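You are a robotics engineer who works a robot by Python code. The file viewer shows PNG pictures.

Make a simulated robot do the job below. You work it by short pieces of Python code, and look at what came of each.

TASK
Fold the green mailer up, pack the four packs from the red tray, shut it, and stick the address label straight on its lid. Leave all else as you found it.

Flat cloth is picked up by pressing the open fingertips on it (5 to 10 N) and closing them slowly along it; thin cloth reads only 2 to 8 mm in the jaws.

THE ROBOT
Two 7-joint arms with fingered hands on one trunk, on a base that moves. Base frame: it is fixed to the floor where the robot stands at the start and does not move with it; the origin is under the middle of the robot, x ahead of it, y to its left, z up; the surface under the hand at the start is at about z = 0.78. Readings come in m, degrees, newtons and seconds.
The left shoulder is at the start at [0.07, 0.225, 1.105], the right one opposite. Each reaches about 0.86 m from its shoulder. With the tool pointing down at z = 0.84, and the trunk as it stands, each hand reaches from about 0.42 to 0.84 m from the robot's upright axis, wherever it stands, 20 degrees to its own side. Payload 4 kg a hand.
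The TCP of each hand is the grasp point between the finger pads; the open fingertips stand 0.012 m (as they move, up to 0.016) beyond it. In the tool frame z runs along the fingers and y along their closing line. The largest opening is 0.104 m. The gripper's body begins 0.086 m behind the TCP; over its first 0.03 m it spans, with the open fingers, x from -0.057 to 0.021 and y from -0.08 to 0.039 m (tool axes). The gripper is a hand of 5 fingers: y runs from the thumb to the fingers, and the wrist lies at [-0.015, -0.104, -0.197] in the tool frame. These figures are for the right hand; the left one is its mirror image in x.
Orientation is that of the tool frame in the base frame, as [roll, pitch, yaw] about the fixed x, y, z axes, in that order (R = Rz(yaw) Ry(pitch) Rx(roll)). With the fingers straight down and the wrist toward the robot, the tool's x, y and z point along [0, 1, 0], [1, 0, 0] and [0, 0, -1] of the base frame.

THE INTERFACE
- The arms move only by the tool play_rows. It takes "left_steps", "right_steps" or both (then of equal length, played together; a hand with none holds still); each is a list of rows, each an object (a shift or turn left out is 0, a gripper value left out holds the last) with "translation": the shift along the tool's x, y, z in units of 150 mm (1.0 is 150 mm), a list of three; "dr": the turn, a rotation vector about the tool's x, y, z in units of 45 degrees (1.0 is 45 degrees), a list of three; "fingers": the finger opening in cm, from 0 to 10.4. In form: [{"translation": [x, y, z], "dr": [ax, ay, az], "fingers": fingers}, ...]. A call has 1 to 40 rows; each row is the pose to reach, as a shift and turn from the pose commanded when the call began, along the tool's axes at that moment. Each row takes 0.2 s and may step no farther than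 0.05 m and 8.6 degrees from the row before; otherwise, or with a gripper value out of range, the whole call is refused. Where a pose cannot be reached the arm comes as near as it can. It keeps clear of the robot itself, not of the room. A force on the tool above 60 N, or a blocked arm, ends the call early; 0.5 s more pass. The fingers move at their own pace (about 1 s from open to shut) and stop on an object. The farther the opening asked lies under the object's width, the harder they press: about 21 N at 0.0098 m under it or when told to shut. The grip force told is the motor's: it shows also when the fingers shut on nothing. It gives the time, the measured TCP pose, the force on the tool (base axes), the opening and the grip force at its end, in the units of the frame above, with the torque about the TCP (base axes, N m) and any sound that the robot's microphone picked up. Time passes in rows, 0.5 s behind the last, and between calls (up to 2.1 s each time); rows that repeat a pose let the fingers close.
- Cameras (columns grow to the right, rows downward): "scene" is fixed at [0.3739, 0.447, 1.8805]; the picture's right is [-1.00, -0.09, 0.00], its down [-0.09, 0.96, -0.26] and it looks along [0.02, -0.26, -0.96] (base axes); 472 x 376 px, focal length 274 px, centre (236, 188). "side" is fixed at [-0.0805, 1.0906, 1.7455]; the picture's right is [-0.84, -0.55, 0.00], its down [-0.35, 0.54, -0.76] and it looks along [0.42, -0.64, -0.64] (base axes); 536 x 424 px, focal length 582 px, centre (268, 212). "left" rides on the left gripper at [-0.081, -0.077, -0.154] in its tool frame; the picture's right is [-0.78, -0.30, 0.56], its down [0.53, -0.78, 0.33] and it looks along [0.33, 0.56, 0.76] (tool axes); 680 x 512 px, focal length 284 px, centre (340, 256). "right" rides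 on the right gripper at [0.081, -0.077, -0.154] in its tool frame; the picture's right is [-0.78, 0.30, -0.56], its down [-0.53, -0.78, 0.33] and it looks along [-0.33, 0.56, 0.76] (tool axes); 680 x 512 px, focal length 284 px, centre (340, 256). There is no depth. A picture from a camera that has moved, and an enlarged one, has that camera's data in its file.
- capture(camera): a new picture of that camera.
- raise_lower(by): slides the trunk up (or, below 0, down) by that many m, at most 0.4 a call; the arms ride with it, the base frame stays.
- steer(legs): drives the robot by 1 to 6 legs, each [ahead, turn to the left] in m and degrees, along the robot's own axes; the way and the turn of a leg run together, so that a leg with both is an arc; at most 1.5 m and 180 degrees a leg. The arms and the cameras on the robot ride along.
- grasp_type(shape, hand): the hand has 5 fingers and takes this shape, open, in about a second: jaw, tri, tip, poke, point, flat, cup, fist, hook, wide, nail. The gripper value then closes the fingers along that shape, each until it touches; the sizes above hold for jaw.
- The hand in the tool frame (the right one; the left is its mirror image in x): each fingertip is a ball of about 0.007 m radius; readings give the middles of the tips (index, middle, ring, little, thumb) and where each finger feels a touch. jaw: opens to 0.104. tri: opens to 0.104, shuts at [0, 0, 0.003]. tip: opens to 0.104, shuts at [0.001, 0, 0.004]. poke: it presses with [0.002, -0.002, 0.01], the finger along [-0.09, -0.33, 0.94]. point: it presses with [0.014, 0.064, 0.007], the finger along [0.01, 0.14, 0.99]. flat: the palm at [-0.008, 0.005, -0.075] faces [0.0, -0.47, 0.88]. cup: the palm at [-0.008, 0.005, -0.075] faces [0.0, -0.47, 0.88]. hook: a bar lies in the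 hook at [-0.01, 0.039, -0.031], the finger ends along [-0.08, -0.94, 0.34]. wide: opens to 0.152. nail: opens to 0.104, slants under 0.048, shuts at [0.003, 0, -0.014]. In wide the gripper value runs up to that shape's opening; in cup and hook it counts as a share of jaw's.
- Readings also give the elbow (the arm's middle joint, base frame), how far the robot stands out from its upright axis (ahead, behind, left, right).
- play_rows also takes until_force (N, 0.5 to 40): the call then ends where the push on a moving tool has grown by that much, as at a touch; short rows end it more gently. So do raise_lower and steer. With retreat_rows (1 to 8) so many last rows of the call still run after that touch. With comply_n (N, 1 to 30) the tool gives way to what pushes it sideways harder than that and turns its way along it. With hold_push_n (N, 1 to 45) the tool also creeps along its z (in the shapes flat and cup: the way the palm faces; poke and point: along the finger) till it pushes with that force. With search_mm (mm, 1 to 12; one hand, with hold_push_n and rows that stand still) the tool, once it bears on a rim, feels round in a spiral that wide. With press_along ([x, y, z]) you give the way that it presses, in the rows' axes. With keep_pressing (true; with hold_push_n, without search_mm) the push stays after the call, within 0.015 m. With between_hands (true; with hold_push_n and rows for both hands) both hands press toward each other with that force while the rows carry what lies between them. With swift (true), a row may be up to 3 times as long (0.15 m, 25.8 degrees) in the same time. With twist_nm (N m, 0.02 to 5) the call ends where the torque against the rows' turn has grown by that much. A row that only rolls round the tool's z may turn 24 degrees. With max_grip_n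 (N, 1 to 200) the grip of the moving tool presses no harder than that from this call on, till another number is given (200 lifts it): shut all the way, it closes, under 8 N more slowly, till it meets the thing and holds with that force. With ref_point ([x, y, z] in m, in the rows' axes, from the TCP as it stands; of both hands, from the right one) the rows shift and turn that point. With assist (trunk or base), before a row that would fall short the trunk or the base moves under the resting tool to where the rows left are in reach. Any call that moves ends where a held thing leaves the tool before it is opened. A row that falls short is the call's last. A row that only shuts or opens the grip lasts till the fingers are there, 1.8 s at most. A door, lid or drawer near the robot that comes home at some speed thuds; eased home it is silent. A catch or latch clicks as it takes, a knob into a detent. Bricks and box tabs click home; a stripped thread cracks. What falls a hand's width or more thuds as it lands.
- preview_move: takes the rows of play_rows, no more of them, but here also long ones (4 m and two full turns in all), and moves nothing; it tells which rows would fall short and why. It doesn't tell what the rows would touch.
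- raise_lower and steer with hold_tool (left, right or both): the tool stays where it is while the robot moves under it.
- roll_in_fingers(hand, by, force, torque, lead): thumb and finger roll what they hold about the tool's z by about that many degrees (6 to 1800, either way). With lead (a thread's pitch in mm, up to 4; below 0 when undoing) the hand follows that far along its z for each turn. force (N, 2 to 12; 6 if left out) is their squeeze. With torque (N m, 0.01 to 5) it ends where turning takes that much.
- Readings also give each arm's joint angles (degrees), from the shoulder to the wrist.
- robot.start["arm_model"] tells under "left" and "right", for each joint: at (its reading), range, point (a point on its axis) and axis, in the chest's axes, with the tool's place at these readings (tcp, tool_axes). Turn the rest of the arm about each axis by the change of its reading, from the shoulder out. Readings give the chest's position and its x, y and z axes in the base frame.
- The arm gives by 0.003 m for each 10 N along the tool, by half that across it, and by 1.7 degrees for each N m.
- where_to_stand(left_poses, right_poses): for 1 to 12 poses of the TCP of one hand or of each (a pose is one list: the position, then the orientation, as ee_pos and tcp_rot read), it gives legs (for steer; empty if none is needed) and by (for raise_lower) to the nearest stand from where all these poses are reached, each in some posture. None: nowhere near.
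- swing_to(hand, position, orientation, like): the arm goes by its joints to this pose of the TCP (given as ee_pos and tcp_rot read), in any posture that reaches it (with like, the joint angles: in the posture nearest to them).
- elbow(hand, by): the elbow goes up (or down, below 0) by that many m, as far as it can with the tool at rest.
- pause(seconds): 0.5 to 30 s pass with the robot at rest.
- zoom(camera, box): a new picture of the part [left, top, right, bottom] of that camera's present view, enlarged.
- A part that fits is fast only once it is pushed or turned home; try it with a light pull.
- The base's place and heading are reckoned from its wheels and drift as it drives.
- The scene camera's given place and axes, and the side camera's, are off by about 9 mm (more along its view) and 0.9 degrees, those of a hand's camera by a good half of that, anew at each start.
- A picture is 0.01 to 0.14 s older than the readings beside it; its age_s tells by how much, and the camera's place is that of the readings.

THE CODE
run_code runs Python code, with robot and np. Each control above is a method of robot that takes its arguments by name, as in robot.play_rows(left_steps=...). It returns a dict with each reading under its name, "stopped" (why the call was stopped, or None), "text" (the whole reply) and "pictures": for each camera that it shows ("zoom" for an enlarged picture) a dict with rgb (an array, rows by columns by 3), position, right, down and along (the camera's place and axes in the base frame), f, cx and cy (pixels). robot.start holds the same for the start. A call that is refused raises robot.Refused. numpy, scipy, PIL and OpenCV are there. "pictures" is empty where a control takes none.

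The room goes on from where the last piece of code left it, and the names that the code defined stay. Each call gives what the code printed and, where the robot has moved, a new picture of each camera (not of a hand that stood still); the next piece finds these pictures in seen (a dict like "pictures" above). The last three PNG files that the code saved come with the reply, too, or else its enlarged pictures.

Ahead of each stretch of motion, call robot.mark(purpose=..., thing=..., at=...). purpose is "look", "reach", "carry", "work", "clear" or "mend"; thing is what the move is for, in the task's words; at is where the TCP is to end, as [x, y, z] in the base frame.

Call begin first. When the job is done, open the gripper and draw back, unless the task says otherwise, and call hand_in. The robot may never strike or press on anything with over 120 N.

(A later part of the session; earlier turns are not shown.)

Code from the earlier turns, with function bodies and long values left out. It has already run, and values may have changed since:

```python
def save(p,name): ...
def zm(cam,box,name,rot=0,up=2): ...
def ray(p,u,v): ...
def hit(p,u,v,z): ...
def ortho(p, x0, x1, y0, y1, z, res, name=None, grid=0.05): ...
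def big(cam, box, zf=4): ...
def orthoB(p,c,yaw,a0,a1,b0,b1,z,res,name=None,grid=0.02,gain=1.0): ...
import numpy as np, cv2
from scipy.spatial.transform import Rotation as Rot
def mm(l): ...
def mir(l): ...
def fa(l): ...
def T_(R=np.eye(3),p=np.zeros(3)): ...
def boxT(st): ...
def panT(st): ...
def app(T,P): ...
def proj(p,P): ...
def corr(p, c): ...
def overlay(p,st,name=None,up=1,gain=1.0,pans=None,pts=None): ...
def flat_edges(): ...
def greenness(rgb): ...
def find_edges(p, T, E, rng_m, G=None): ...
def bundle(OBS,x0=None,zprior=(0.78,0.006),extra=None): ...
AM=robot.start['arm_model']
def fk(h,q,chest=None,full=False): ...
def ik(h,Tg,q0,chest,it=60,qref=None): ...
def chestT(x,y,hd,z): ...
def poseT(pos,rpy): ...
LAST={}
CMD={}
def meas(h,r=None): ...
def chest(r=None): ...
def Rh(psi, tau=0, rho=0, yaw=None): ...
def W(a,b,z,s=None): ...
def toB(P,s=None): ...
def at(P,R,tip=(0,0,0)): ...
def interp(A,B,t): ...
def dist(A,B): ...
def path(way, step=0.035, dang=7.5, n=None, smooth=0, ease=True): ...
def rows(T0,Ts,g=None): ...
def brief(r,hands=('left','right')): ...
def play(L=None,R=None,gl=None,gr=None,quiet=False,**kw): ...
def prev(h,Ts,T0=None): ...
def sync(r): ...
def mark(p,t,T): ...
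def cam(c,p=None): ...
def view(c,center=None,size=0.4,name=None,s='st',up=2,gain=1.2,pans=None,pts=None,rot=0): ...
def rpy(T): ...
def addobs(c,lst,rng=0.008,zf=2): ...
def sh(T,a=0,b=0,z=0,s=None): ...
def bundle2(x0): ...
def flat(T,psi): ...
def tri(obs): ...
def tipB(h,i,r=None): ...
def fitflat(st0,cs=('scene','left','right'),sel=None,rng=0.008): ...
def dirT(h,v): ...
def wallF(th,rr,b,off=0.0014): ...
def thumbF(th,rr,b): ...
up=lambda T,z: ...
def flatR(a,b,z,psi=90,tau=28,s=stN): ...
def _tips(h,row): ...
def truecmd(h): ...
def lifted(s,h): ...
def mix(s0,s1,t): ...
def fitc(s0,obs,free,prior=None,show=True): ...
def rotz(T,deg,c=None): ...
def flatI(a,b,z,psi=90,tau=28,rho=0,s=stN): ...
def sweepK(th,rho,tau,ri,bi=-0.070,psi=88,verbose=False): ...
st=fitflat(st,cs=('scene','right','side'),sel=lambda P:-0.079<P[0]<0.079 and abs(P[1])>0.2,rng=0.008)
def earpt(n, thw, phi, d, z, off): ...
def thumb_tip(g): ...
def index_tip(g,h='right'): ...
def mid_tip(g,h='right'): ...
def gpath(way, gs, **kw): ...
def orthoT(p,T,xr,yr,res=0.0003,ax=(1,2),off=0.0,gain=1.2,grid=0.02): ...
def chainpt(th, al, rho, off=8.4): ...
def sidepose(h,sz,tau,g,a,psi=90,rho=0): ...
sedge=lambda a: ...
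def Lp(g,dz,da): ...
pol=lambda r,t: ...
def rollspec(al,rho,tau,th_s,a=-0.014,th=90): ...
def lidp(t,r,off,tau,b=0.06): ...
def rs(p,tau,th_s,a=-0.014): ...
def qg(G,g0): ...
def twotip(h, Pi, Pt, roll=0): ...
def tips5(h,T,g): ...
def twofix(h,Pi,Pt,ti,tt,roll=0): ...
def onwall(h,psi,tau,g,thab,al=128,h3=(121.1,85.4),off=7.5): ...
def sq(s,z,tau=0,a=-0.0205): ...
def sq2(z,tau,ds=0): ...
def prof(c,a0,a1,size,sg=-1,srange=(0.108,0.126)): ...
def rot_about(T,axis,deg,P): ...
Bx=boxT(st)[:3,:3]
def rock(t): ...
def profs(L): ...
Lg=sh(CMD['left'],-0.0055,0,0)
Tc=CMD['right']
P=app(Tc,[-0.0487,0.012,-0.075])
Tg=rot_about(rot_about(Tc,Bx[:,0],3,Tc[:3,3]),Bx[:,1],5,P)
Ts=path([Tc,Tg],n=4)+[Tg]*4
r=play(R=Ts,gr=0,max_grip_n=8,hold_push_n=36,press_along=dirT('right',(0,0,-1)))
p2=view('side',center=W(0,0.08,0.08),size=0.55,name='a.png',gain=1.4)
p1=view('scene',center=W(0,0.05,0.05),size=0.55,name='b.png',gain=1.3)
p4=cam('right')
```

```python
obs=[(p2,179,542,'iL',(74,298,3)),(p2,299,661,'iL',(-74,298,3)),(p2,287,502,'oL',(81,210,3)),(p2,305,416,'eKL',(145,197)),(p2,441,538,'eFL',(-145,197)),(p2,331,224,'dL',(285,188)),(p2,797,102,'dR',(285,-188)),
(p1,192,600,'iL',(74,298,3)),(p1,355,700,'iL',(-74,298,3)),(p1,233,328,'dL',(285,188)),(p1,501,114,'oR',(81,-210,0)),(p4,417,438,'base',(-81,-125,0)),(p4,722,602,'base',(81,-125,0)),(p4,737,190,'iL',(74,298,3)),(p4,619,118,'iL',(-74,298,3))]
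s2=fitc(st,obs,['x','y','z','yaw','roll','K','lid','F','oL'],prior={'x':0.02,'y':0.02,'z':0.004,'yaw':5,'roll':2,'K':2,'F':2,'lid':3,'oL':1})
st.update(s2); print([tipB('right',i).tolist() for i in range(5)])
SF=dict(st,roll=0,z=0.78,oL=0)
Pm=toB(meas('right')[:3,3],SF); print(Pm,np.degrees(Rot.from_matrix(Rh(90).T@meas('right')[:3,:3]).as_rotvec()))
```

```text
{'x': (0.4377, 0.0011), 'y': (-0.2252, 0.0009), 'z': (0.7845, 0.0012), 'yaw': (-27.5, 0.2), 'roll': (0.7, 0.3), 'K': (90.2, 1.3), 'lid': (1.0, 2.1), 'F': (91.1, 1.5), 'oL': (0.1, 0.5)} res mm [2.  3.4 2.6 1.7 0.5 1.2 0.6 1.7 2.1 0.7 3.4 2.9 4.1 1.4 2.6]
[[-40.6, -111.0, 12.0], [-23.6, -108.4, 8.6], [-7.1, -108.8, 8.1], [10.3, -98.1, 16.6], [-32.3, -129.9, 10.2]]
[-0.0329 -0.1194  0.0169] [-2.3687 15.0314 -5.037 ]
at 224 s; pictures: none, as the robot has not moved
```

```python
CMD['left']=truecmd('left')
SN={'x':0.40,'y':-0.205,'z':0.78,'yaw':-1.0}
def RN(psi,tau=0,rho=0,s=SN): return Rh(psi,tau,rho,yaw=s['yaw'])
Tm=meas('right')
R1=at(W(-0.029,-0.1205,0.0095,SF),RN(94,-2,7,SF))
R2=at(W(-0.029,-0.1205,0.0095,SN),RN(97,-3,6))
R3=at(W(-0.029,-0.1205,0.002,SN),RN(93,-4,6))
Rr=path([CMD['right'],R1],n=3)+path([R1,R2],n=9)+path([R2,R3],n=2)
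ti=lambda g:index_tip(g/100,'left')
LW=[CMD['left'],at(W(-0.135,-0.07,0.125,SF),RN(0,12,0,SF)),at(W(-0.06,0.13,0.15,SN),RN(0,5,-14)),at(W(0.03,0.235,0.135,SN),RN(0,0,-25),ti(3.5)),at(W(0.092,0.232,0.112,SN),RN(0,0,-25),ti(3.5))]
L=path(LW,smooth=1,n=14)
print(prev('right',Rr)[:300]); print(prev('left',L)[:300])
for i,(T,TR) in enumerate(zip(L,Rr)):
    t=np.clip((i-2)/9,0,1); sb=dict(x=SF['x']*(1-t)+SN['x']*t,y=SF['y']*(1-t)+SN['y']*t,z=0.78,yaw=SF['yaw']*(1-t)+SN['yaw']*t)
    print(np.round(toB(app(T,ti(3)),sb)*1000),np.round(toB(app(T,[0,0.05,-0.08]),sb)*1000),np.round(dist(L[i-1] if i else CMD['left'],T),3))
q=np.array(LAST['r']['right_joint angles'])
for T in Rr: q,e,P=ik('right',T,q,chest())
print(np.round(q),e)
for tl in (8,16):
    q2,e,P=ik('right',rot_about(R3,boxT(SN)[:3,0],tl+12,W(0,-0.1255,0,SN)),q,chest()); print(np.round(q2),e)
```

```text
every row is in reach
right fingertips at the last pose, as now bent (base frame): [[0.362, -0.316, 0.778], [0.379, -0.315, 0.777], [0.396, -0.316, 0.78], [0.412, -0.305, 0.789], [0.37, -0.336, 0.78]]
left hand would fall short: row 8, 9, 10, 11, 12, 13, 14 (row 8: joint 4 at its end (1 is at the shoulder); short by 0.028 m and 3.0 degrees; another posture of the arm reaches the last pose; with assist the robot looks for a place from which the rows are in reach)
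left fingertips at the last pose, 
[-99. -88.  88.] [-92. -82. 177.] [0.017 1.205]
[-109.  -77.  114.] [-99. -70. 202.] [0.03 1.68]
[-114.  -48.  126.] [-104.  -37.  214.] [0.031 4.256]
[-115.  -11.  134.] [-104.    4.  221.] [0.031 4.987]
[-111.   27.  139.] [-99.  47. 225.] [0.031 5.683]
[-103.   65.  143.] [-91.  89. 228.] [0.031 5.683]
[-90. 100. 145.] [-76. 129. 227.] [0.031 4.061]
[-73. 135. 145.] [-58. 167. 227.] [0.031 3.879]
[-52. 166. 144.] [-34. 202. 223.] [0.031 3.022]
[-26. 195. 141.] [ -5. 233. 218.] [0.031 2.867]
[  6. 218. 136.] [ 31. 258. 211.] [0.031 2.566]
[ 44. 234. 129.] [ 72. 275. 202.] [0.031 2.067]
[ 74. 233. 118.] [102. 274. 192.] [0.031 0.   ]
[ 90. 232. 112.] [117. 273. 186.] [0.017 0.   ]
[ 37.  29. -42.  80.  77. -95. -80.] 9.313260115630567e-05
[ 36.  28. -35.  66.  93. -98. -95.] 3.982747127954932e-06
[  37.   26.  -34.   58.   98. -102. -100.] 9.248658520113394e-05
at 224 s; pictures: scene, side
```

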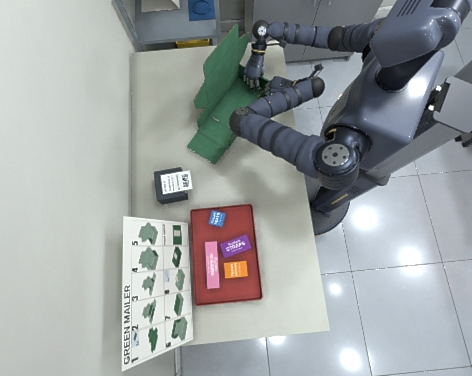

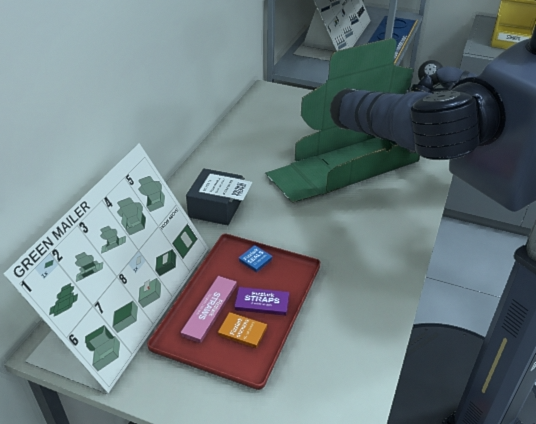

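```python
def swivel(h,T,ch=None,n=60,seed=0):
    ch=chest() if ch is None else ch; rg=np.array(AM[h]['range'],float); rs_=np.random.RandomState(seed); out=[]
    for _ in range(n):
        q,e,P=ik(h,T,rs_.uniform(rg[:,0]*0.8,rg[:,1]*0.8),ch,it=80)
        if e<1e-3 and q[5]<0:
            S,E,Wr=P[1],P[3],P[5]; u=(Wr-S)/np.linalg.norm(Wr-S); dn=np.array([0,0,-1.])+u*u[2]; dn/=np.linalg.norm(dn); sd=np.cross(u,dn)*(1 if h=='left' else -1)
            out.append((np.degrees(np.arctan2((E-S)@sd,(E-S)@dn)),np.min(np.minimum(q-rg[:,0],rg[:,1]-q)),q,E))
    return sorted(out,key=lambda x:x[0])
def showsw(name,h,T,k=5,ch=None):
    o=swivel(h,T,ch,n=30); print(name,len(o))
    for i in np.unique(np.linspace(0,len(o)-1,k).astype(int)) if o else []: print('   sw %4.0f m %3.0f'%o[i][:2],np.round(o[i][2]).astype(int),np.round(o[i][3],2))
SN={'x':0.445,'y':-0.185,'z':0.78,'yaw':-10.0}
def LP(a,b,z,psi,tau,rho,g=3.5,s=None): s=s or SN; return at(W(a/1000,b/1000,z/1000,s),RN(psi,tau,rho,s),ti(g))
def RN(psi,tau=0,rho=0,s=None): return Rh(psi,tau,rho,yaw=(s or SN)['yaw'])
showsw('now','left',CMD['left']); showsw('back0','left',LP(101,184,60,0,0,-25)); showsw('back7','left',LP(59,70,58,0,30,0)); showsw('front0','left',LP(-103,169,58,0,25,0)); showsw('front7','left',LP(-60,76,58,0,0,0,1.6)); showsw('under','left',LP(-30,270,40,-90,35,0)); showsw('press','left',LP(-35,110,15,-90,0,-15,0))
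```

```text
now 11
   sw  -27 m   2 [-15 -21 -53 108 -57 -72  37] [0.04 0.09 0.91]
   sw  -27 m   2 [-15 -21 -53 108 -57 -72  37] [0.04 0.09 0.91]
   sw  -22 m   4 [-11 -19 -55 108 -55 -76  39] [0.06 0.09 0.9 ]
   sw  -18 m   6 [ -8 -17 -57 108 -53 -79  41] [0.07 0.09 0.9 ]
   sw   36 m   9 [  31   -2  -85  108  -20 -106   76] [0.29 0.09 0.93]
back0 15
   sw  -28 m   2 [ 12 -21  25 114   6 -84  -8] [0.18 0.05 0.9 ]
   sw  -24 m   5 [ 11 -18  22 114   8 -84  -5] [0.18 0.07 0.9 ]
   sw   -3 m  21 [  6  -2   9 114  16 -80  13] [0.19 0.16 0.88]
   sw   24 m  30 [  5  20  -7 114  25 -72  36] [0.23 0.27 0.9 ]
   sw   85 m  30 [ 46  60 -73 114  28 -47  90] [0.37 0.39 1.08]
back7 14
   sw  -32 m   2 [-14 -21 -18 111 -54 -40  31] [0.05 0.09 0.9 ]
   sw  -32 m   2 [-14 -21 -18 111 -54 -40  31] [0.05 0.09 0.9 ]
   sw  -32 m   2 [-14 -21 -18 111 -54 -40  31] [0.05 0.09 0.9 ]
   sw  -17 m  13 [-10 -10 -25 111 -53 -50  42] [0.09 0.14 0.88]
   sw   44 m  28 [ 25  24 -69 111 -34 -87  81] [0.32 0.24 0.93]
front0 15
   sw  -63 m   2 [-52 -21 -17 137 -41 -26  17] [-0.11  0.16  1.  ]
   sw  -63 m   2 [-52 -21 -17 137 -41 -26  17] [-0.11  0.16  1.  ]
   sw  -60 m   5 [-51 -18 -18 137 -45 -28  22] [-0.11  0.17  0.99]
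   sw  -44 m   7 [-46  -4 -24 137 -55 -40  40] [-0.07  0.24  0.96]
   sw   22 m   7 [ -2  38 -70 137 -51 -92  80] [0.21 0.36 0.93]
front7 10
   sw  -29 m   2 [-14 -21 -26 126 -40 -84  17] [0.05 0.09 0.9 ]
   sw  -28 m   3 [-13 -20 -27 126 -40 -85  18] [0.05 0.09 0.9 ]
   sw  -27 m   4 [-13 -19 -27 126 -39 -85  19] [0.05 0.1  0.9 ]
   sw  -25 m   5 [-12 -18 -28 126 -39 -86  20] [0.06 0.1  0.9 ]
   sw   52 m   7 [  38   26  -75  126    7 -108   87] [0.37 0.23 0.97]
under 11
   sw    8 m   3 [   5   12   32   87   81 -112  -88] [0.22 0.24 0.89]
   sw   18 m   9 [   2   17   26   87   88 -106  -88] [0.21 0.27 0.89]
   sw   61 m  39 [ -4  45  -3  87 119 -76 -94] [0.23 0.4  0.97]
   sw   82 m  27 [   1   59  -23   87  137  -64 -104] [0.27 0.44 1.03]
   sw  138 m   4 [  83   65 -142   87 -160  -56 -148] [0.39 0.4  1.17]
press 11
   sw   -7 m   2 [  16   -5    4   95   36 -113  -61] [0.24 0.12 0.89]
   sw   -6 m   2 [  16   -5    3   95   37 -113  -61] [0.24 0.12 0.89]
   sw   15 m  14 [  17   10  -12   95   54 -101  -49] [0.27 0.19 0.9 ]
   sw   32 m  25 [ 21  22 -25  95  66 -90 -43] [0.31 0.24 0.92]
   sw  131 m   2 [  95   31 -141   95  162  -24  -75] [0.47 0.23 1.21]
at 224 s; pictures: none, as the robot has not moved
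```

```python
def earP(w,phi,d,off,z,psi,tau,rho,g,s=None,thw=90):
    s=s or SN; P=earpt('e'+w+'L',thw,phi,d/1000,z/1000,off/1000)[0]
    return at(W(*P,s),RN(psi,tau,rho,s),ti(g))
BK=[(0,63,24,60,0,0,-25,3.5),(10,60,8.4,58,0,0,-25,3.5),(35,57,8.4,58,0,1,-23,3.5),(60,54,8.4,58,0,4,-18,3.5),(90,52,8.4,58,0,10,-11,3.5),(120,50,8.4,58,0,19,-4,3.5),(145,50,8.4,58,0,26,0,3.5),(165,50,8.4,58,0,30,0,3.5)]
FR=[(0,48,26,60,0,24,0,4.5),(12,48,9,58,0,23,0,4.5),(40,48,9,58,0,19,0,4.5),(65,48,8.4,58,0,14,0,4.8),(90,48,8.4,58,0,9,0,5.2),(115,48,8.4,58,0,5,0,5.0),(140,48,8.4,58,0,2,0,3.9),(167,48,8.4,58,0,0,0,1.8)]
LW=[CMD['left'],at(W(-0.125,-0.065,0.118,SF),RN(0,14,0,SF)),LP(-20,70,135,0,14,-12),LP(35,225,130,0,4,-24),LP(92,232,108,0,0,-25)]
L=path(LW,smooth=1,n=14)
seq=L+[earP('K',*w) for w in BK]+[LP(30,72,112,0,30,0),LP(-70,150,112,0,26,0),LP(-107,169,95,0,24,0)]+[earP('F',*w) for w in FR]
print(prev('left',seq)[:400])
q=np.array(LAST['r']['left_joint angles'])
for i,T in enumerate(seq):
    q,e,P=ik('left',T,q,chest())
    if i%3==0 or i==len(seq)-1: print(i,np.round(q).astype(int),round(e*1000,1),np.round(P[3],2))
R2=at(W(-0.029,-0.1205,0.0095,SN),RN(97,-3,6)); R3=at(W(-0.029,-0.1205,0.002,SN),RN(93,-4,6))
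Rr=path([CMD['right'],R1],n=3)+path([R1,R2],n=9)+path([R2,R3],n=2)
print(prev('right',Rr+[rot_about(R3,boxT(SN)[:3,0],26,W(0,-0.1255,0,SN))])[:100])
for i,T in enumerate(L):
    t=np.clip((i-2)/9,0,1); sb=dict(x=SF['x']*(1-t)+SN['x']*t,y=SF['y']*(1-t)+SN['y']*t,z=0.78,yaw=SF['yaw']*(1-t)+SN['yaw']*t)
    print(np.round(toB(app(T,ti(2)),sb)*1000),np.round(toB(app(T,thumb_tip(0.02)),sb)*1000),np.round(toB(app(T,[0,0.05,-0.08]),sb)*1000))
```

```text
left hand would fall short: row 25, 26 (row 25: the arm would meet the robot's body; short by 0.048 m and 2.0 degrees; another posture of the arm reaches the last pose; with assist the robot looks for a place from which the rows are in reach)
left fingertips at the last pose, as now bent (base frame): [[0.395, -0.099, 0.838], [0.398, -0.082, 0.838], [0.401, -0.065, 0.842], [0.405, -0.052, 0.854], 
0 [  69   -6 -110  112   19 -108  116] 0.0 [0.41 0.02 1.08]
3 [  73   10 -108  127   18 -108  120] 0.0 [0.45 0.11 1.11]
6 [  75   31 -108  136   14  -98  124] 0.0 [0.46 0.23 1.12]
9 [  79   59 -110  139   13  -71  119] 0.0 [0.41 0.37 1.16]
12 [  84   72 -113  125   28  -41  104] 0.0 [0.37 0.43 1.19]
15 [  76   60 -112  118   18  -42  115] 0.0 [0.41 0.38 1.15]
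18 [  71   43 -112  126    8  -80  120] 0.3 [0.44 0.29 1.11]
21 [  67   23 -117  111   -5 -100  120] 0.0 [0.45 0.18 1.08]
24 [  23   39  -92  142  -41 -112   88] 6.7 [0.31 0.33 0.96]
27 [  27   42  -85  136  -26 -101   92] 0.0 [0.33 0.33 0.98]
30 [  34   32  -74  130   -1 -105   85] 0.0 [0.36 0.27 0.97]
32 [  35   25  -73  126    4 -109   84] 0.0 [0.36 0.23 0.96]
every row is in reach
right fingertips at the last pose, as now bent (base frame): [[0.39, -0.29, 0.
[-102.  -85.   88.] [-136.  -81.   82.] [-90. -79. 178.]
[-103.  -65.  111.] [-137.  -60.  104.] [-91. -57. 200.]
[-96. -33. 121.] [-131.  -30.  114.] [-86. -22. 210.]
[-86.  -2. 125.] [-120.    0.  117.] [-76.  13. 213.]
[-73.  29. 128.] [-108.   30.  120.] [-64.  48. 216.]
[-60.  59. 130.] [-94.  59. 122.] [-51.  82. 217.]
[-47.  89. 131.] [-82.  89. 124.] [-37. 115. 217.]
[-32. 118. 132.] [-67. 118. 126.] [-21. 148. 217.]
[-19. 146. 132.] [-54. 148. 126.] [ -5. 180. 214.]
[ -5. 174. 131.] [-40. 177. 126.] [ 14. 210. 212.]
[ 13. 200. 129.] [-22. 204. 125.] [ 36. 239. 208.]
[ 39. 222. 125.] [  4. 228. 122.] [ 67. 262. 201.]
[ 68. 230. 114.] [ 32. 236. 113.] [ 99. 271. 189.]
[ 85. 232. 108.] [ 50. 238. 107.] [118. 273. 182.]
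at 224 s; pictures: scene, side
```

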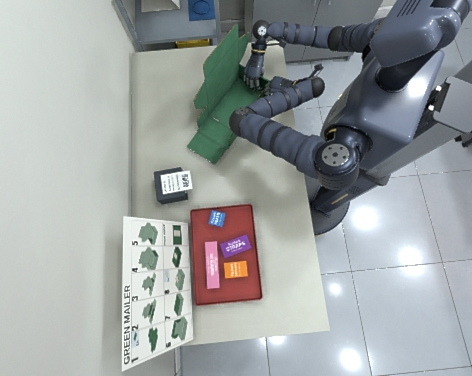

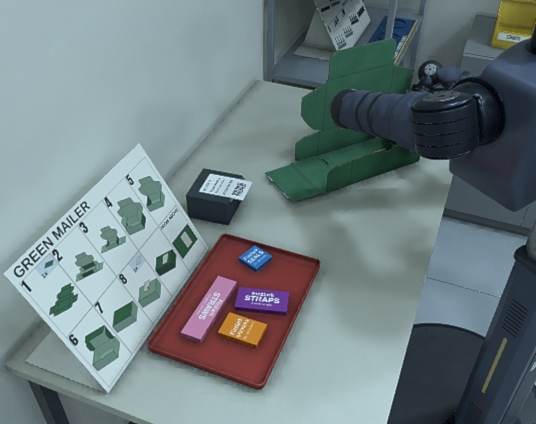

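```python
FR=[(0,48,28,60,0,8,0,6.5),(12,48,11,58,0,8,0,6.5),(40,48,10,58,0,8,0,6.3),(65,48,8.4,58,0,8,0,5.8),(90,48,8.4,58,0,7,0,5.4),(115,48,8.4,58,0,5,0,5.0),(140,48,8.4,58,0,2,0,3.9),(167,48,8.4,58,0,0,0,1.8)]
seq=L+[earP('K',*w) for w in BK]+[LP(30,72,112,0,26,0),LP(-60,140,105,0,14,0,5),LP(-107,169,95,0,8,0,6.5)]+[earP('F',*w) for w in FR]
print(prev('left',seq)[:300])
mark('carry','green mailer',R3)
r=play(L=L[:3],R=Rr[:3],gl=[1,1,1.5],quiet=True) if False else None
r=play(L=L,R=Rr,gl=list(np.interp(range(14),[2,8],[1,3.5])),gr=0,max_grip_n=200); CMD['right']=R3
st.update(SN); st.update(roll=0,oL=0,K=90,F=90,lid=1)
p2=view('side',center=W(0,0.08,0.08),size=0.55,name='a.png',gain=1.4); p1=view('scene',center=W(0,0.05,0.05),size=0.55,name='b.png',gain=1.3); p4=cam('right'); p4['up']=1.5; overlay(p4,st,'c.png',up=1.5,gain=1.5)
print([tipB('right',i).tolist() for i in range(5)])
```

```text
left hand would fall short: row 25, 26 (row 25: joint 4, 6 at its end (1 is at the shoulder); short by 0.048 m and 5.0 degrees; another posture of the arm reaches the last pose; with assist the robot looks for a place from which the rows are in reach)
left fingertips at the last pose, as now bent (b
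t=227.9 stopped=None
 l B=[-21.5 289.3 101.4] F_B=[ 0.6 -0.3 -1. ] gap=0.0332 gf=0.1 q=[76, 72, -103, 121, 33, -39, 97] err=2.1mm 0.3deg
 r B=[ -5.5 -84.5  10.3] F_B=[-4.4 -4.2 25.5] gap=0.0073 gf=20.7 q=[37, 26, -41, 81, 75, -91, -70] err=11.9mm 0.7deg
  | right_touch: [[0.002, 0.0092, 0.0087], [-0.0098, 0.0032, 0.0022], -, -, [0.0007, -0.0046, 0.0027]]
  | left joints allow a turn about the tool's z of: [30.0, -120.0]
  | right joints allow a turn about the tool's z of: [170.0, -120.0]
  | stops so far: 1, the hardest at 61 N
[[-36.7, -110.2, 10.1], [-20.2, -110.5, 9.9], [-3.8, -111.7, 11.5], [10.7, -99.7, 21.3], [-31.8, -128.8, 13.3]]
at 228 s; pictures: scene, right, left, side, a.png, b.png, c.png
```

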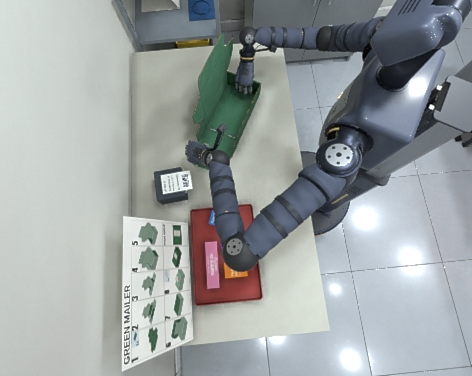

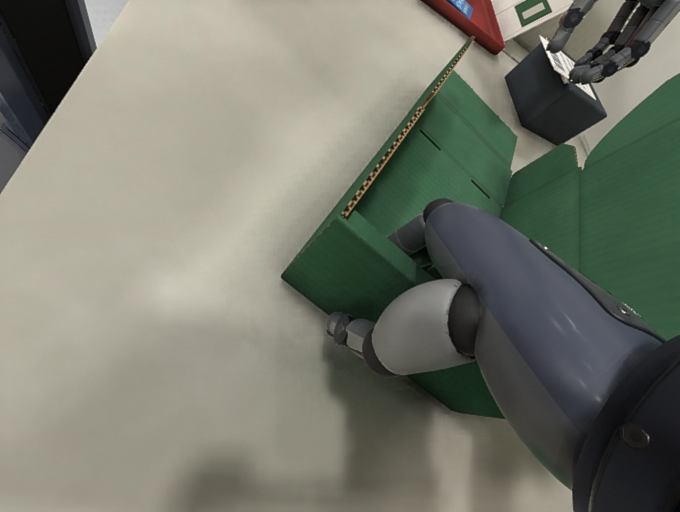

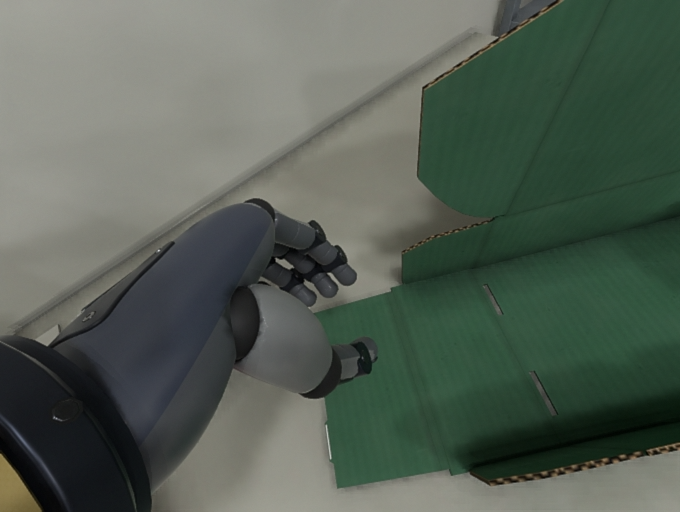

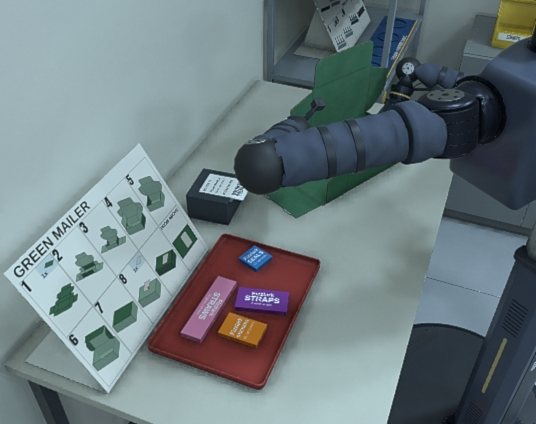

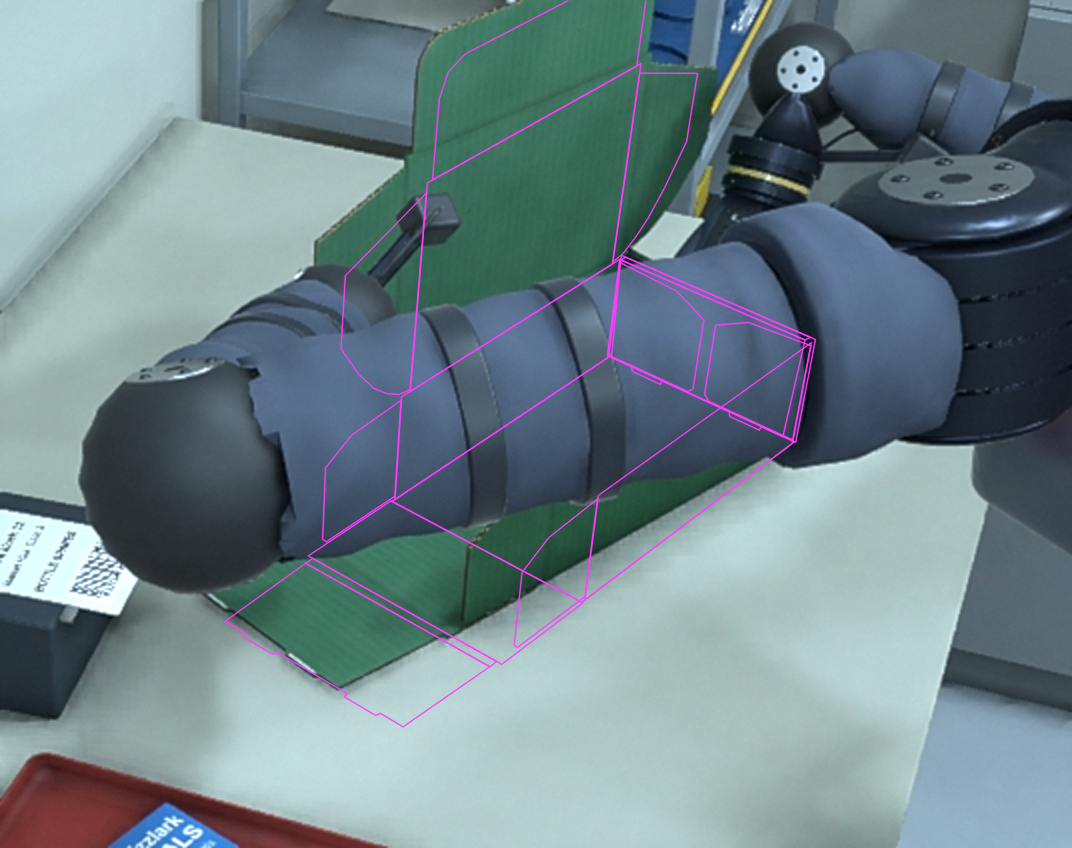

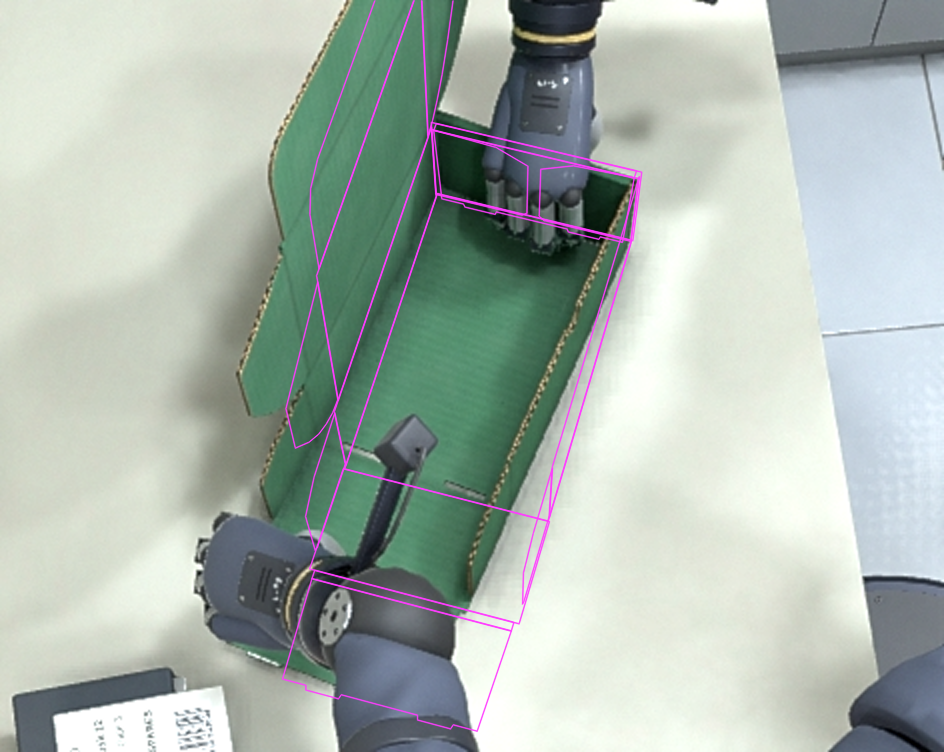

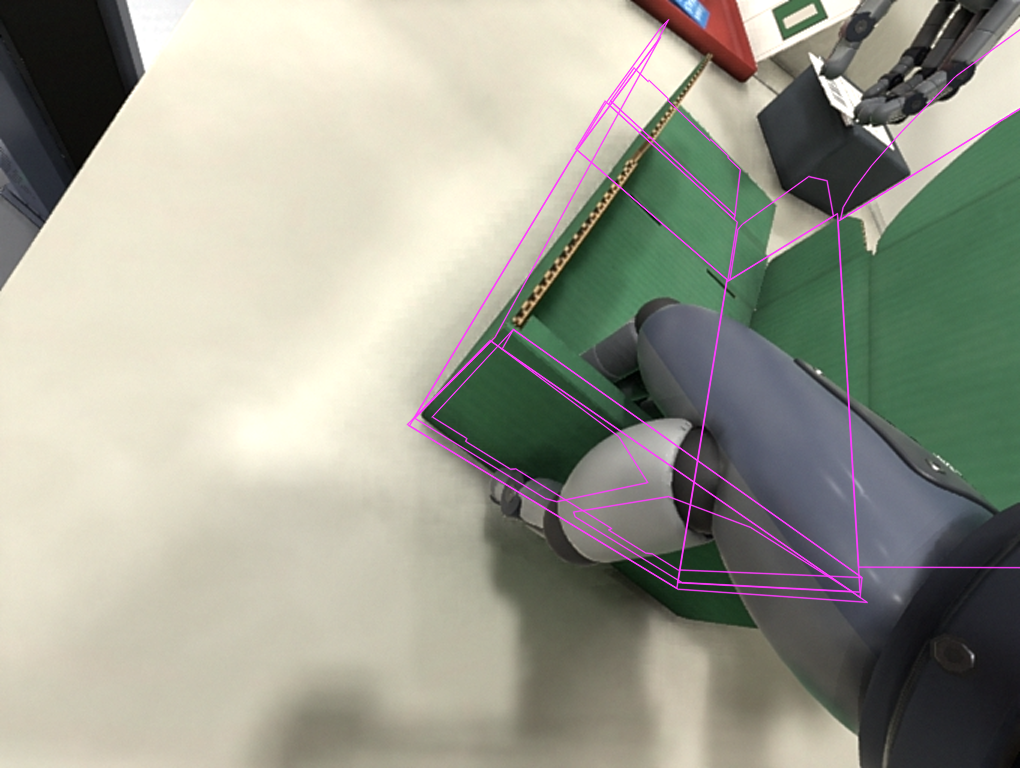

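```python
p5=cam('left'); p5['up']=1
obs=[(p5,338,488,'iL',(-74,298,3)),(p5,451,475,'oL',(-81,210,3)),(p5,391,288,'oL',(81,210,3)),(p5,403,252,'eKL',(145,197)),(p5,423,88,'dL',(285,188)),(p5,418,176,'dL',(232,188)),(p5,470,470,'eFL',(-145,197)),(p5,492,483,'eFL',(-158,172)),
(p2,342,686,'iL',(-74,298,3)),(p2,467,543,'eFL',(-145,197)),(p2,316,241,'dL',(285,188)),(p1,239,374,'dL',(285,188)),(p1,262,484,'eKL',(145,197)),(p4,421,414,'base',(-81,-125,0)),(p4,677,616,'base',(81,-125,0)),(p4,774,205,'iL',(74,298,3))]
s2=fitc(dict(st,yaw=-16.5,x=0.46),obs,['x','y','z','yaw','roll','K','lid','F'],prior={'x':0.02,'y':0.02,'z':0.001,'yaw':5,'roll':0.5,'K':3,'F':3,'lid':3})
st.update(s2); overlay(p5,st,'a.png',up=1.5,gain=1.5)
view('scene',center=W(0,-0.115,0.02),size=0.2,name='b.png',gain=2.2,s=None);
```

```text
{'x': (0.4599, 0.001), 'y': (-0.1916, 0.0006), 'z': (0.7812, 0.0012), 'yaw': (-16.5, 0.2), 'roll': (0.0, 0.2), 'K': (90.5, 1.0), 'lid': (0.6, 1.6), 'F': (92.9, 1.5)} res mm [ 1.2  0.8  2.1  0.4  0.9  1.3 10.2 27.3  2.6  1.6  2.6  0.6  0.9  1.5  0.9  0.5]
at 228 s; pictures: a.png, b.png
```

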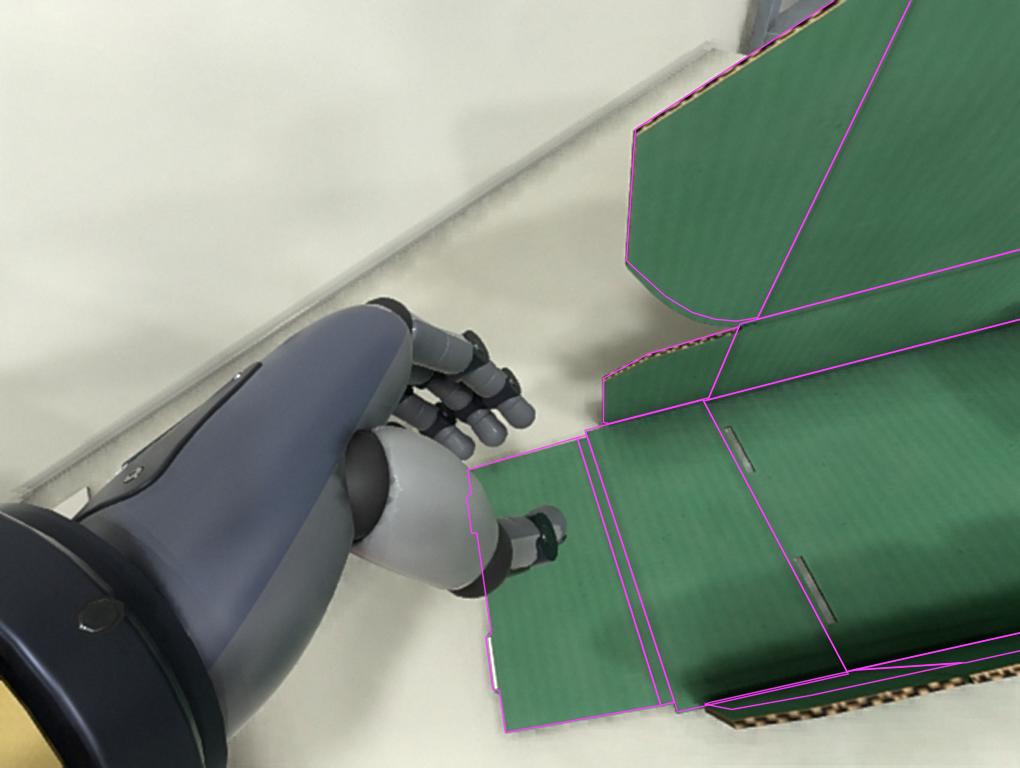

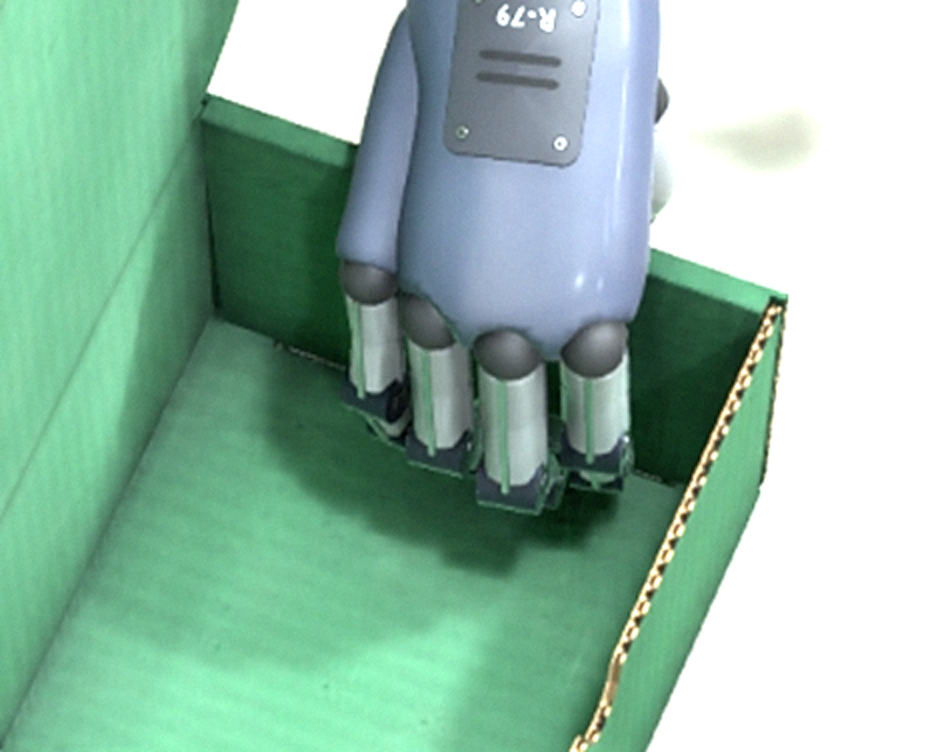

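```python
st.update(z=0.78,roll=0,F=90.5,K=90.5)
print('torque',LAST['r']['right_ft_torque'],toB(CMD['right'][:3,3]),np.degrees(Rot.from_matrix(Rh(90).T@CMD['right'][:3,:3]).as_rotvec()))
Rg=rotz(CMD['right'],-6)
mark('work','green mailer (hold)',Rg)
r=play(R=path([CMD['right'],Rg],n=3)+[Rg],hold_push_n=42,press_along=dirT('right',(0,0,-1)),keep_pressing=True)
print('torque',LAST['r']['right_ft_torque'])
SN=dict(st)
BK=[(0,64,22,59,0,0,-25,3.5),(10,62,8.4,57,0,0,-25,3.5),(35,60,8.4,57,0,1,-23,3.5),(60,56,8.4,58,0,4,-18,3.5),(90,52,8.4,58,0,10,-11,3.5),(120,50,8.4,58,0,19,-4,3.5),(145,50,8.4,58,0,26,0,3.5),(165,50,8.4,58,0,30,0,3.5)]
w=[earP('K',*x) for x in BK]
app0=path([CMD['left'],LP(100,215,88,0,0,-25),w[0]],smooth=1,step=0.02)
for T in app0: print(tips5('left',T,3.5),np.round(toB(app(T,[-0.02,0.035,-0.08]))*1000))
p5=cam('left'); overlay(p5,st,'a.png',up=1.5,gain=1.5);
```

```text
torque [0.25, 0.08, -0.01] [-0.0314 -0.1209  0.002 ] [ 4.4824  5.6545 -9.6525]
t=228.9 stopped=None
 l B=[ 20.8 248.1 110.9] F_B=[ 0.  -0.7 -0.4] gap=0.0332 gf=0.0 q=[76, 72, -103, 120, 32, -39, 97] err=3.8mm 0.6deg
 r B=[ -33.7 -118.6   13.8] F_B=[-9.7 -2.8 42.7] gap=0.0078 gf=21.3 q=[35, 27, -39, 82, 74, -88, -66] err=0.0mm 0.0deg
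  | right_still pressing with: 42
  | right_touch: [[0.0014, 0.0073, 0.0071], [-0.0128, 0.0044, 0.0054], [-0.0272, 0.001, -0.0022], -, [0.0013, -0.0063, 0.0015]]
  | right joints allow a turn about the tool's z of: [160.0, -120.0]
  | stops so far: 1, the hardest at 61 N
torque [0.27, 0.02, 0.12]
[[58, 238, 105], [57, 253, 97], [56, 270, 95], [55, 289, 99], [8, 239, 103]] [ 67. 262. 187.]
[[75, 229, 98], [74, 244, 91], [74, 261, 88], [74, 280, 93], [24, 232, 96]] [ 84. 252. 180.]
[[90, 219, 91], [90, 234, 83], [90, 251, 81], [91, 271, 86], [40, 224, 89]] [100. 242. 173.]
[[100, 207, 80], [101, 222, 73], [101, 239, 70], [102, 258, 75], [50, 213, 78]] [111. 230. 162.]
[[101, 193, 67], [101, 208, 59], [102, 225, 57], [103, 244, 61], [51, 199, 65]] [112. 216. 149.]
[[101, 185, 59], [102, 200, 52], [102, 217, 49], [103, 236, 54], [51, 191, 57]] [112. 208. 141.]
at 229 s; pictures: scene, right, side, a.png
```

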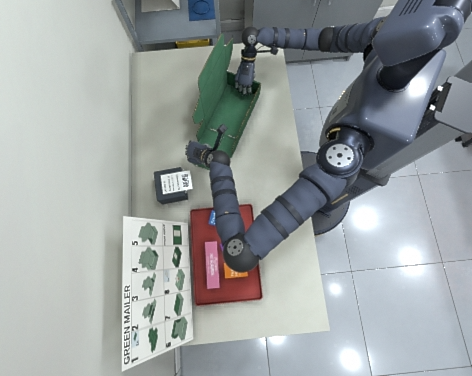

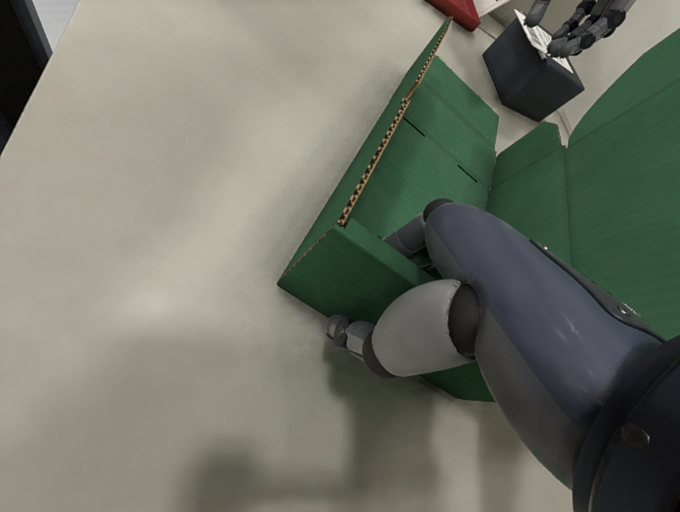

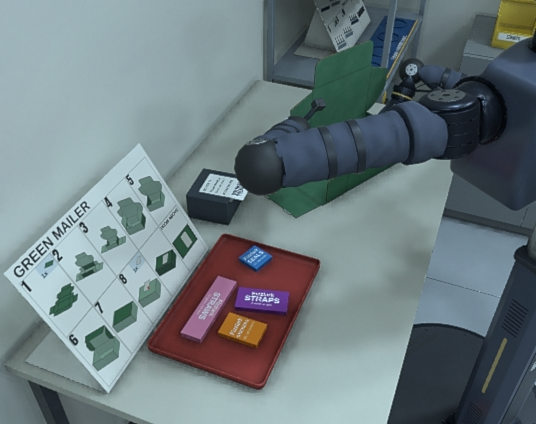

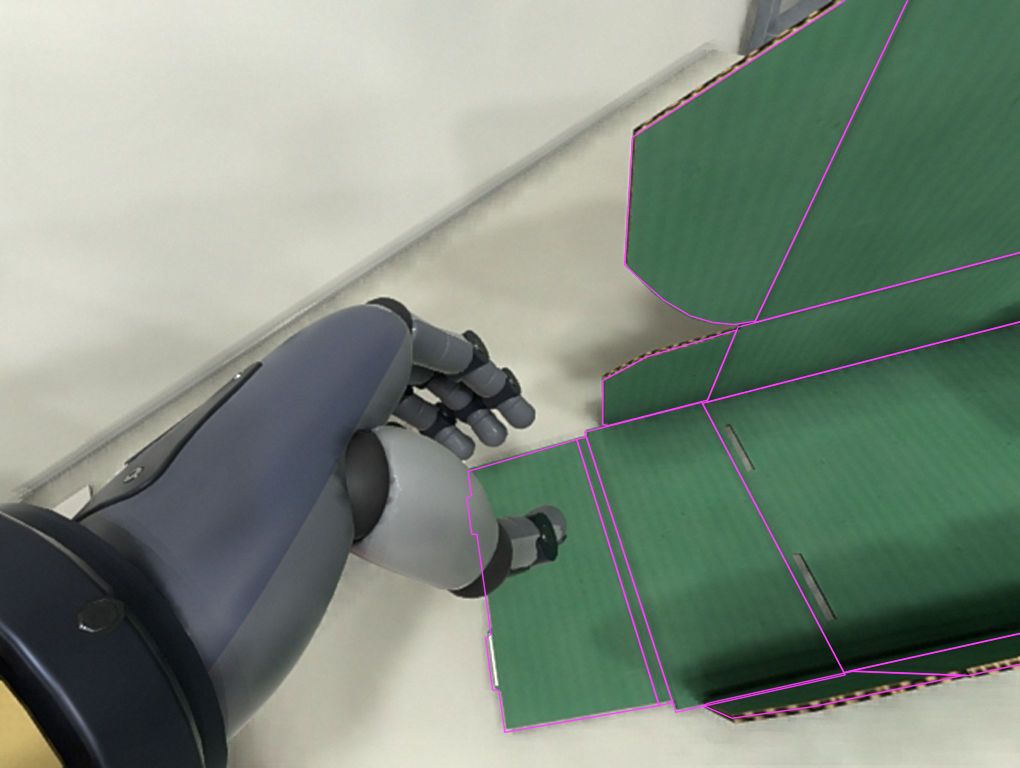

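```python
sw=path(w,step=0.011,dang=5)
out=path([w[-1],LP(40,72,88,0,27,0),LP(5,95,118,0,18,0)],step=0.025)
mark('work','green mailer, left back ear',w[-1])
r=play(L=app0+sw+[sw[-1]])
st['eKL']=165
p5=cam('left'); overlay(p5,st,'a.png',up=1.5,gain=1.5); p4=cam('right'); overlay(p4,st,'b.png',up=1.5,gain=1.5); print([tipB('left',i).tolist() for i in range(5)])
```

```text
t=234.1 stopped=None
 l B=[33.5 80.8 51. ] F_B=[-1.2  0.2 -0.7] gap=0.0340 gf=0.1 q=[61, 28, -107, 110, -12, -89, 109] err=2.4mm 0.2deg
 r B=[ -33.7 -118.5   13.7] F_B=[-8.6 -2.  41.2] gap=0.0078 gf=20.6 q=[35, 27, -39, 83, 74, -88, -65] err=0.2mm 0.1deg
  | left_touch: [[-0.0099, 0.0403, -0.0057], [0.009, 0.0448, -0.0022], -, -, -]
  | right_still pressing with: 42
  | right_touch: [[0.0025, 0.0063, 0.0081], [-0.0129, 0.0027, 0.005], [-0.0264, 0.0007, -0.0012], -, [0.0009, -0.0066, 0.0025]]
  | left joints allow a turn about the tool's z of: [100.0, -90.0]
  | stops so far: 1, the hardest at 61 N
[[57.6, 75.3, 60.6], [56.2, 92.0, 59.5], [54.8, 109.2, 63.4], [50.7, 122.6, 74.9], [12.9, 81.1, 35.5]]
at 234 s; pictures: scene, left, side, a.png, b.png
```

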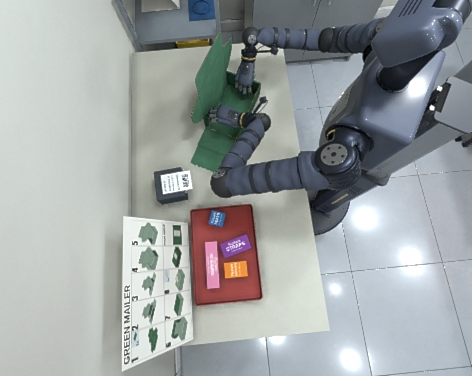

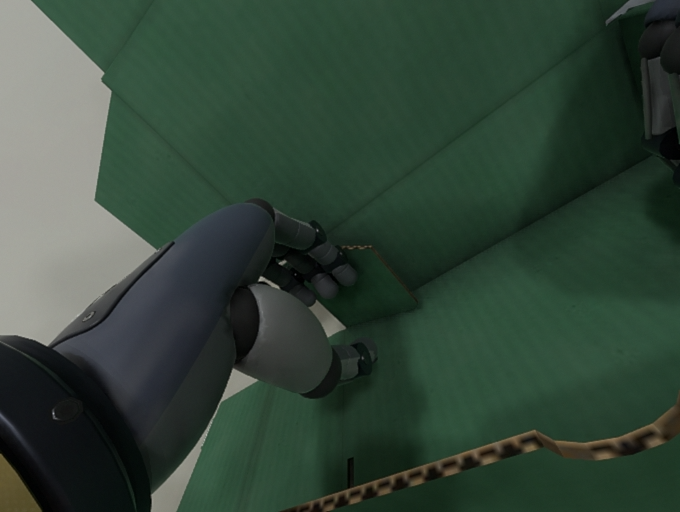

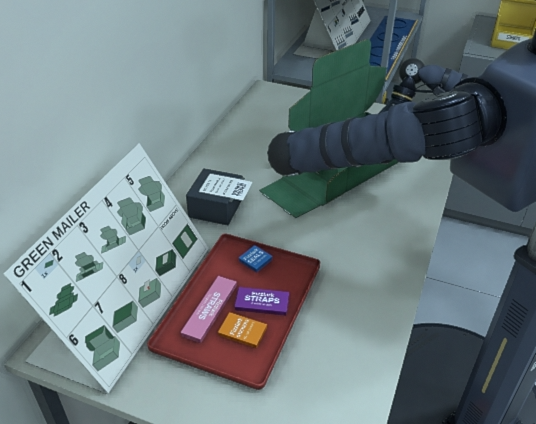

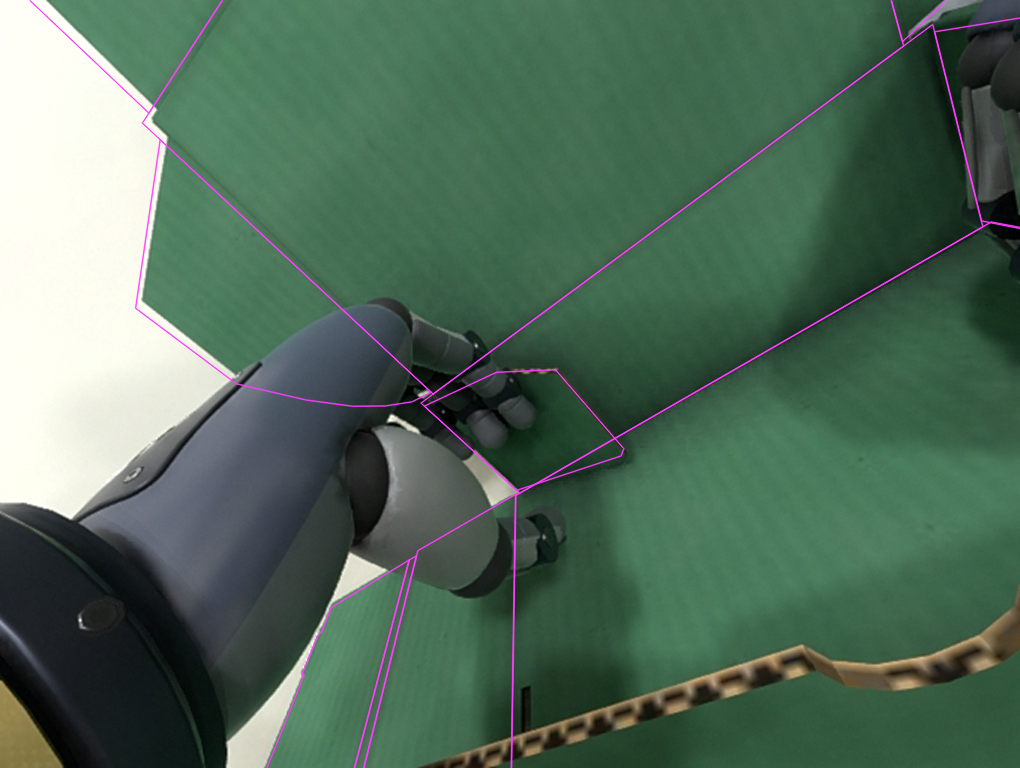

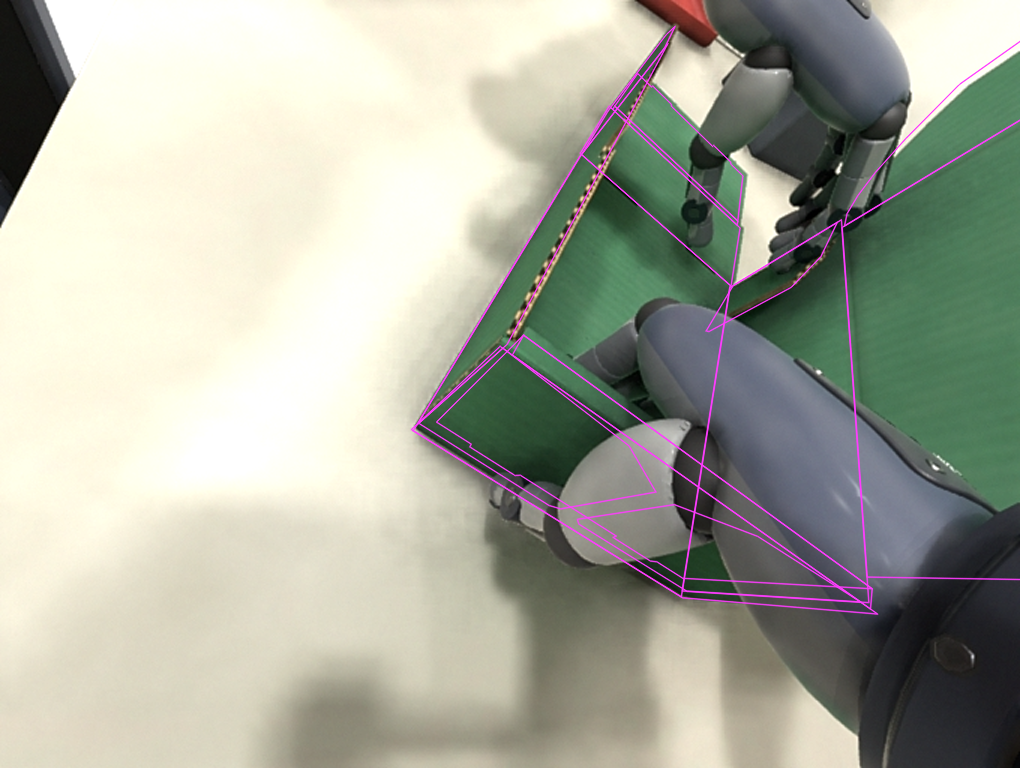

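```python
import inspect
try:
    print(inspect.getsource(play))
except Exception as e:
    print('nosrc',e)
c0=W(0,40,40) if False else None
print(W(0,0.1,0.04), W(0,0,0))
view('scene',center=W(0,0.05,0.03),size=0.7,name='a.png')
view('side',center=W(0,0.05,0.03),size=0.7,name='b.png')
p=robot.capture(camera='left')['pictures']['left']
from PIL import Image
Image.fromarray(p['rgb']).resize((1360,1024)).save('c.png')
brief(LAST['r'])
```

```text
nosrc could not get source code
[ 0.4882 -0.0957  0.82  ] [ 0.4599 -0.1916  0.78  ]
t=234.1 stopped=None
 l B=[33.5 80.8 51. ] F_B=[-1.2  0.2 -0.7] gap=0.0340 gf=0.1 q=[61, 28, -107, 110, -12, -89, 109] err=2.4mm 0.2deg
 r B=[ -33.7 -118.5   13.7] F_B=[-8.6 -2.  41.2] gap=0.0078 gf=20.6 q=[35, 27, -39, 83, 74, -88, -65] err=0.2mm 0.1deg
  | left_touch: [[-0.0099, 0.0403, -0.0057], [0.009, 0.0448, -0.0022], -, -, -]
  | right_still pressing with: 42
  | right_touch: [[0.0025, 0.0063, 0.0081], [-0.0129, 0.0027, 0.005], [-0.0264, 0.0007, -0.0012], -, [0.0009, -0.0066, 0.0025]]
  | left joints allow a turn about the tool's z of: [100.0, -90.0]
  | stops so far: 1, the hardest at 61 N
at 234 s; pictures: a.png, b.png, c.png
```

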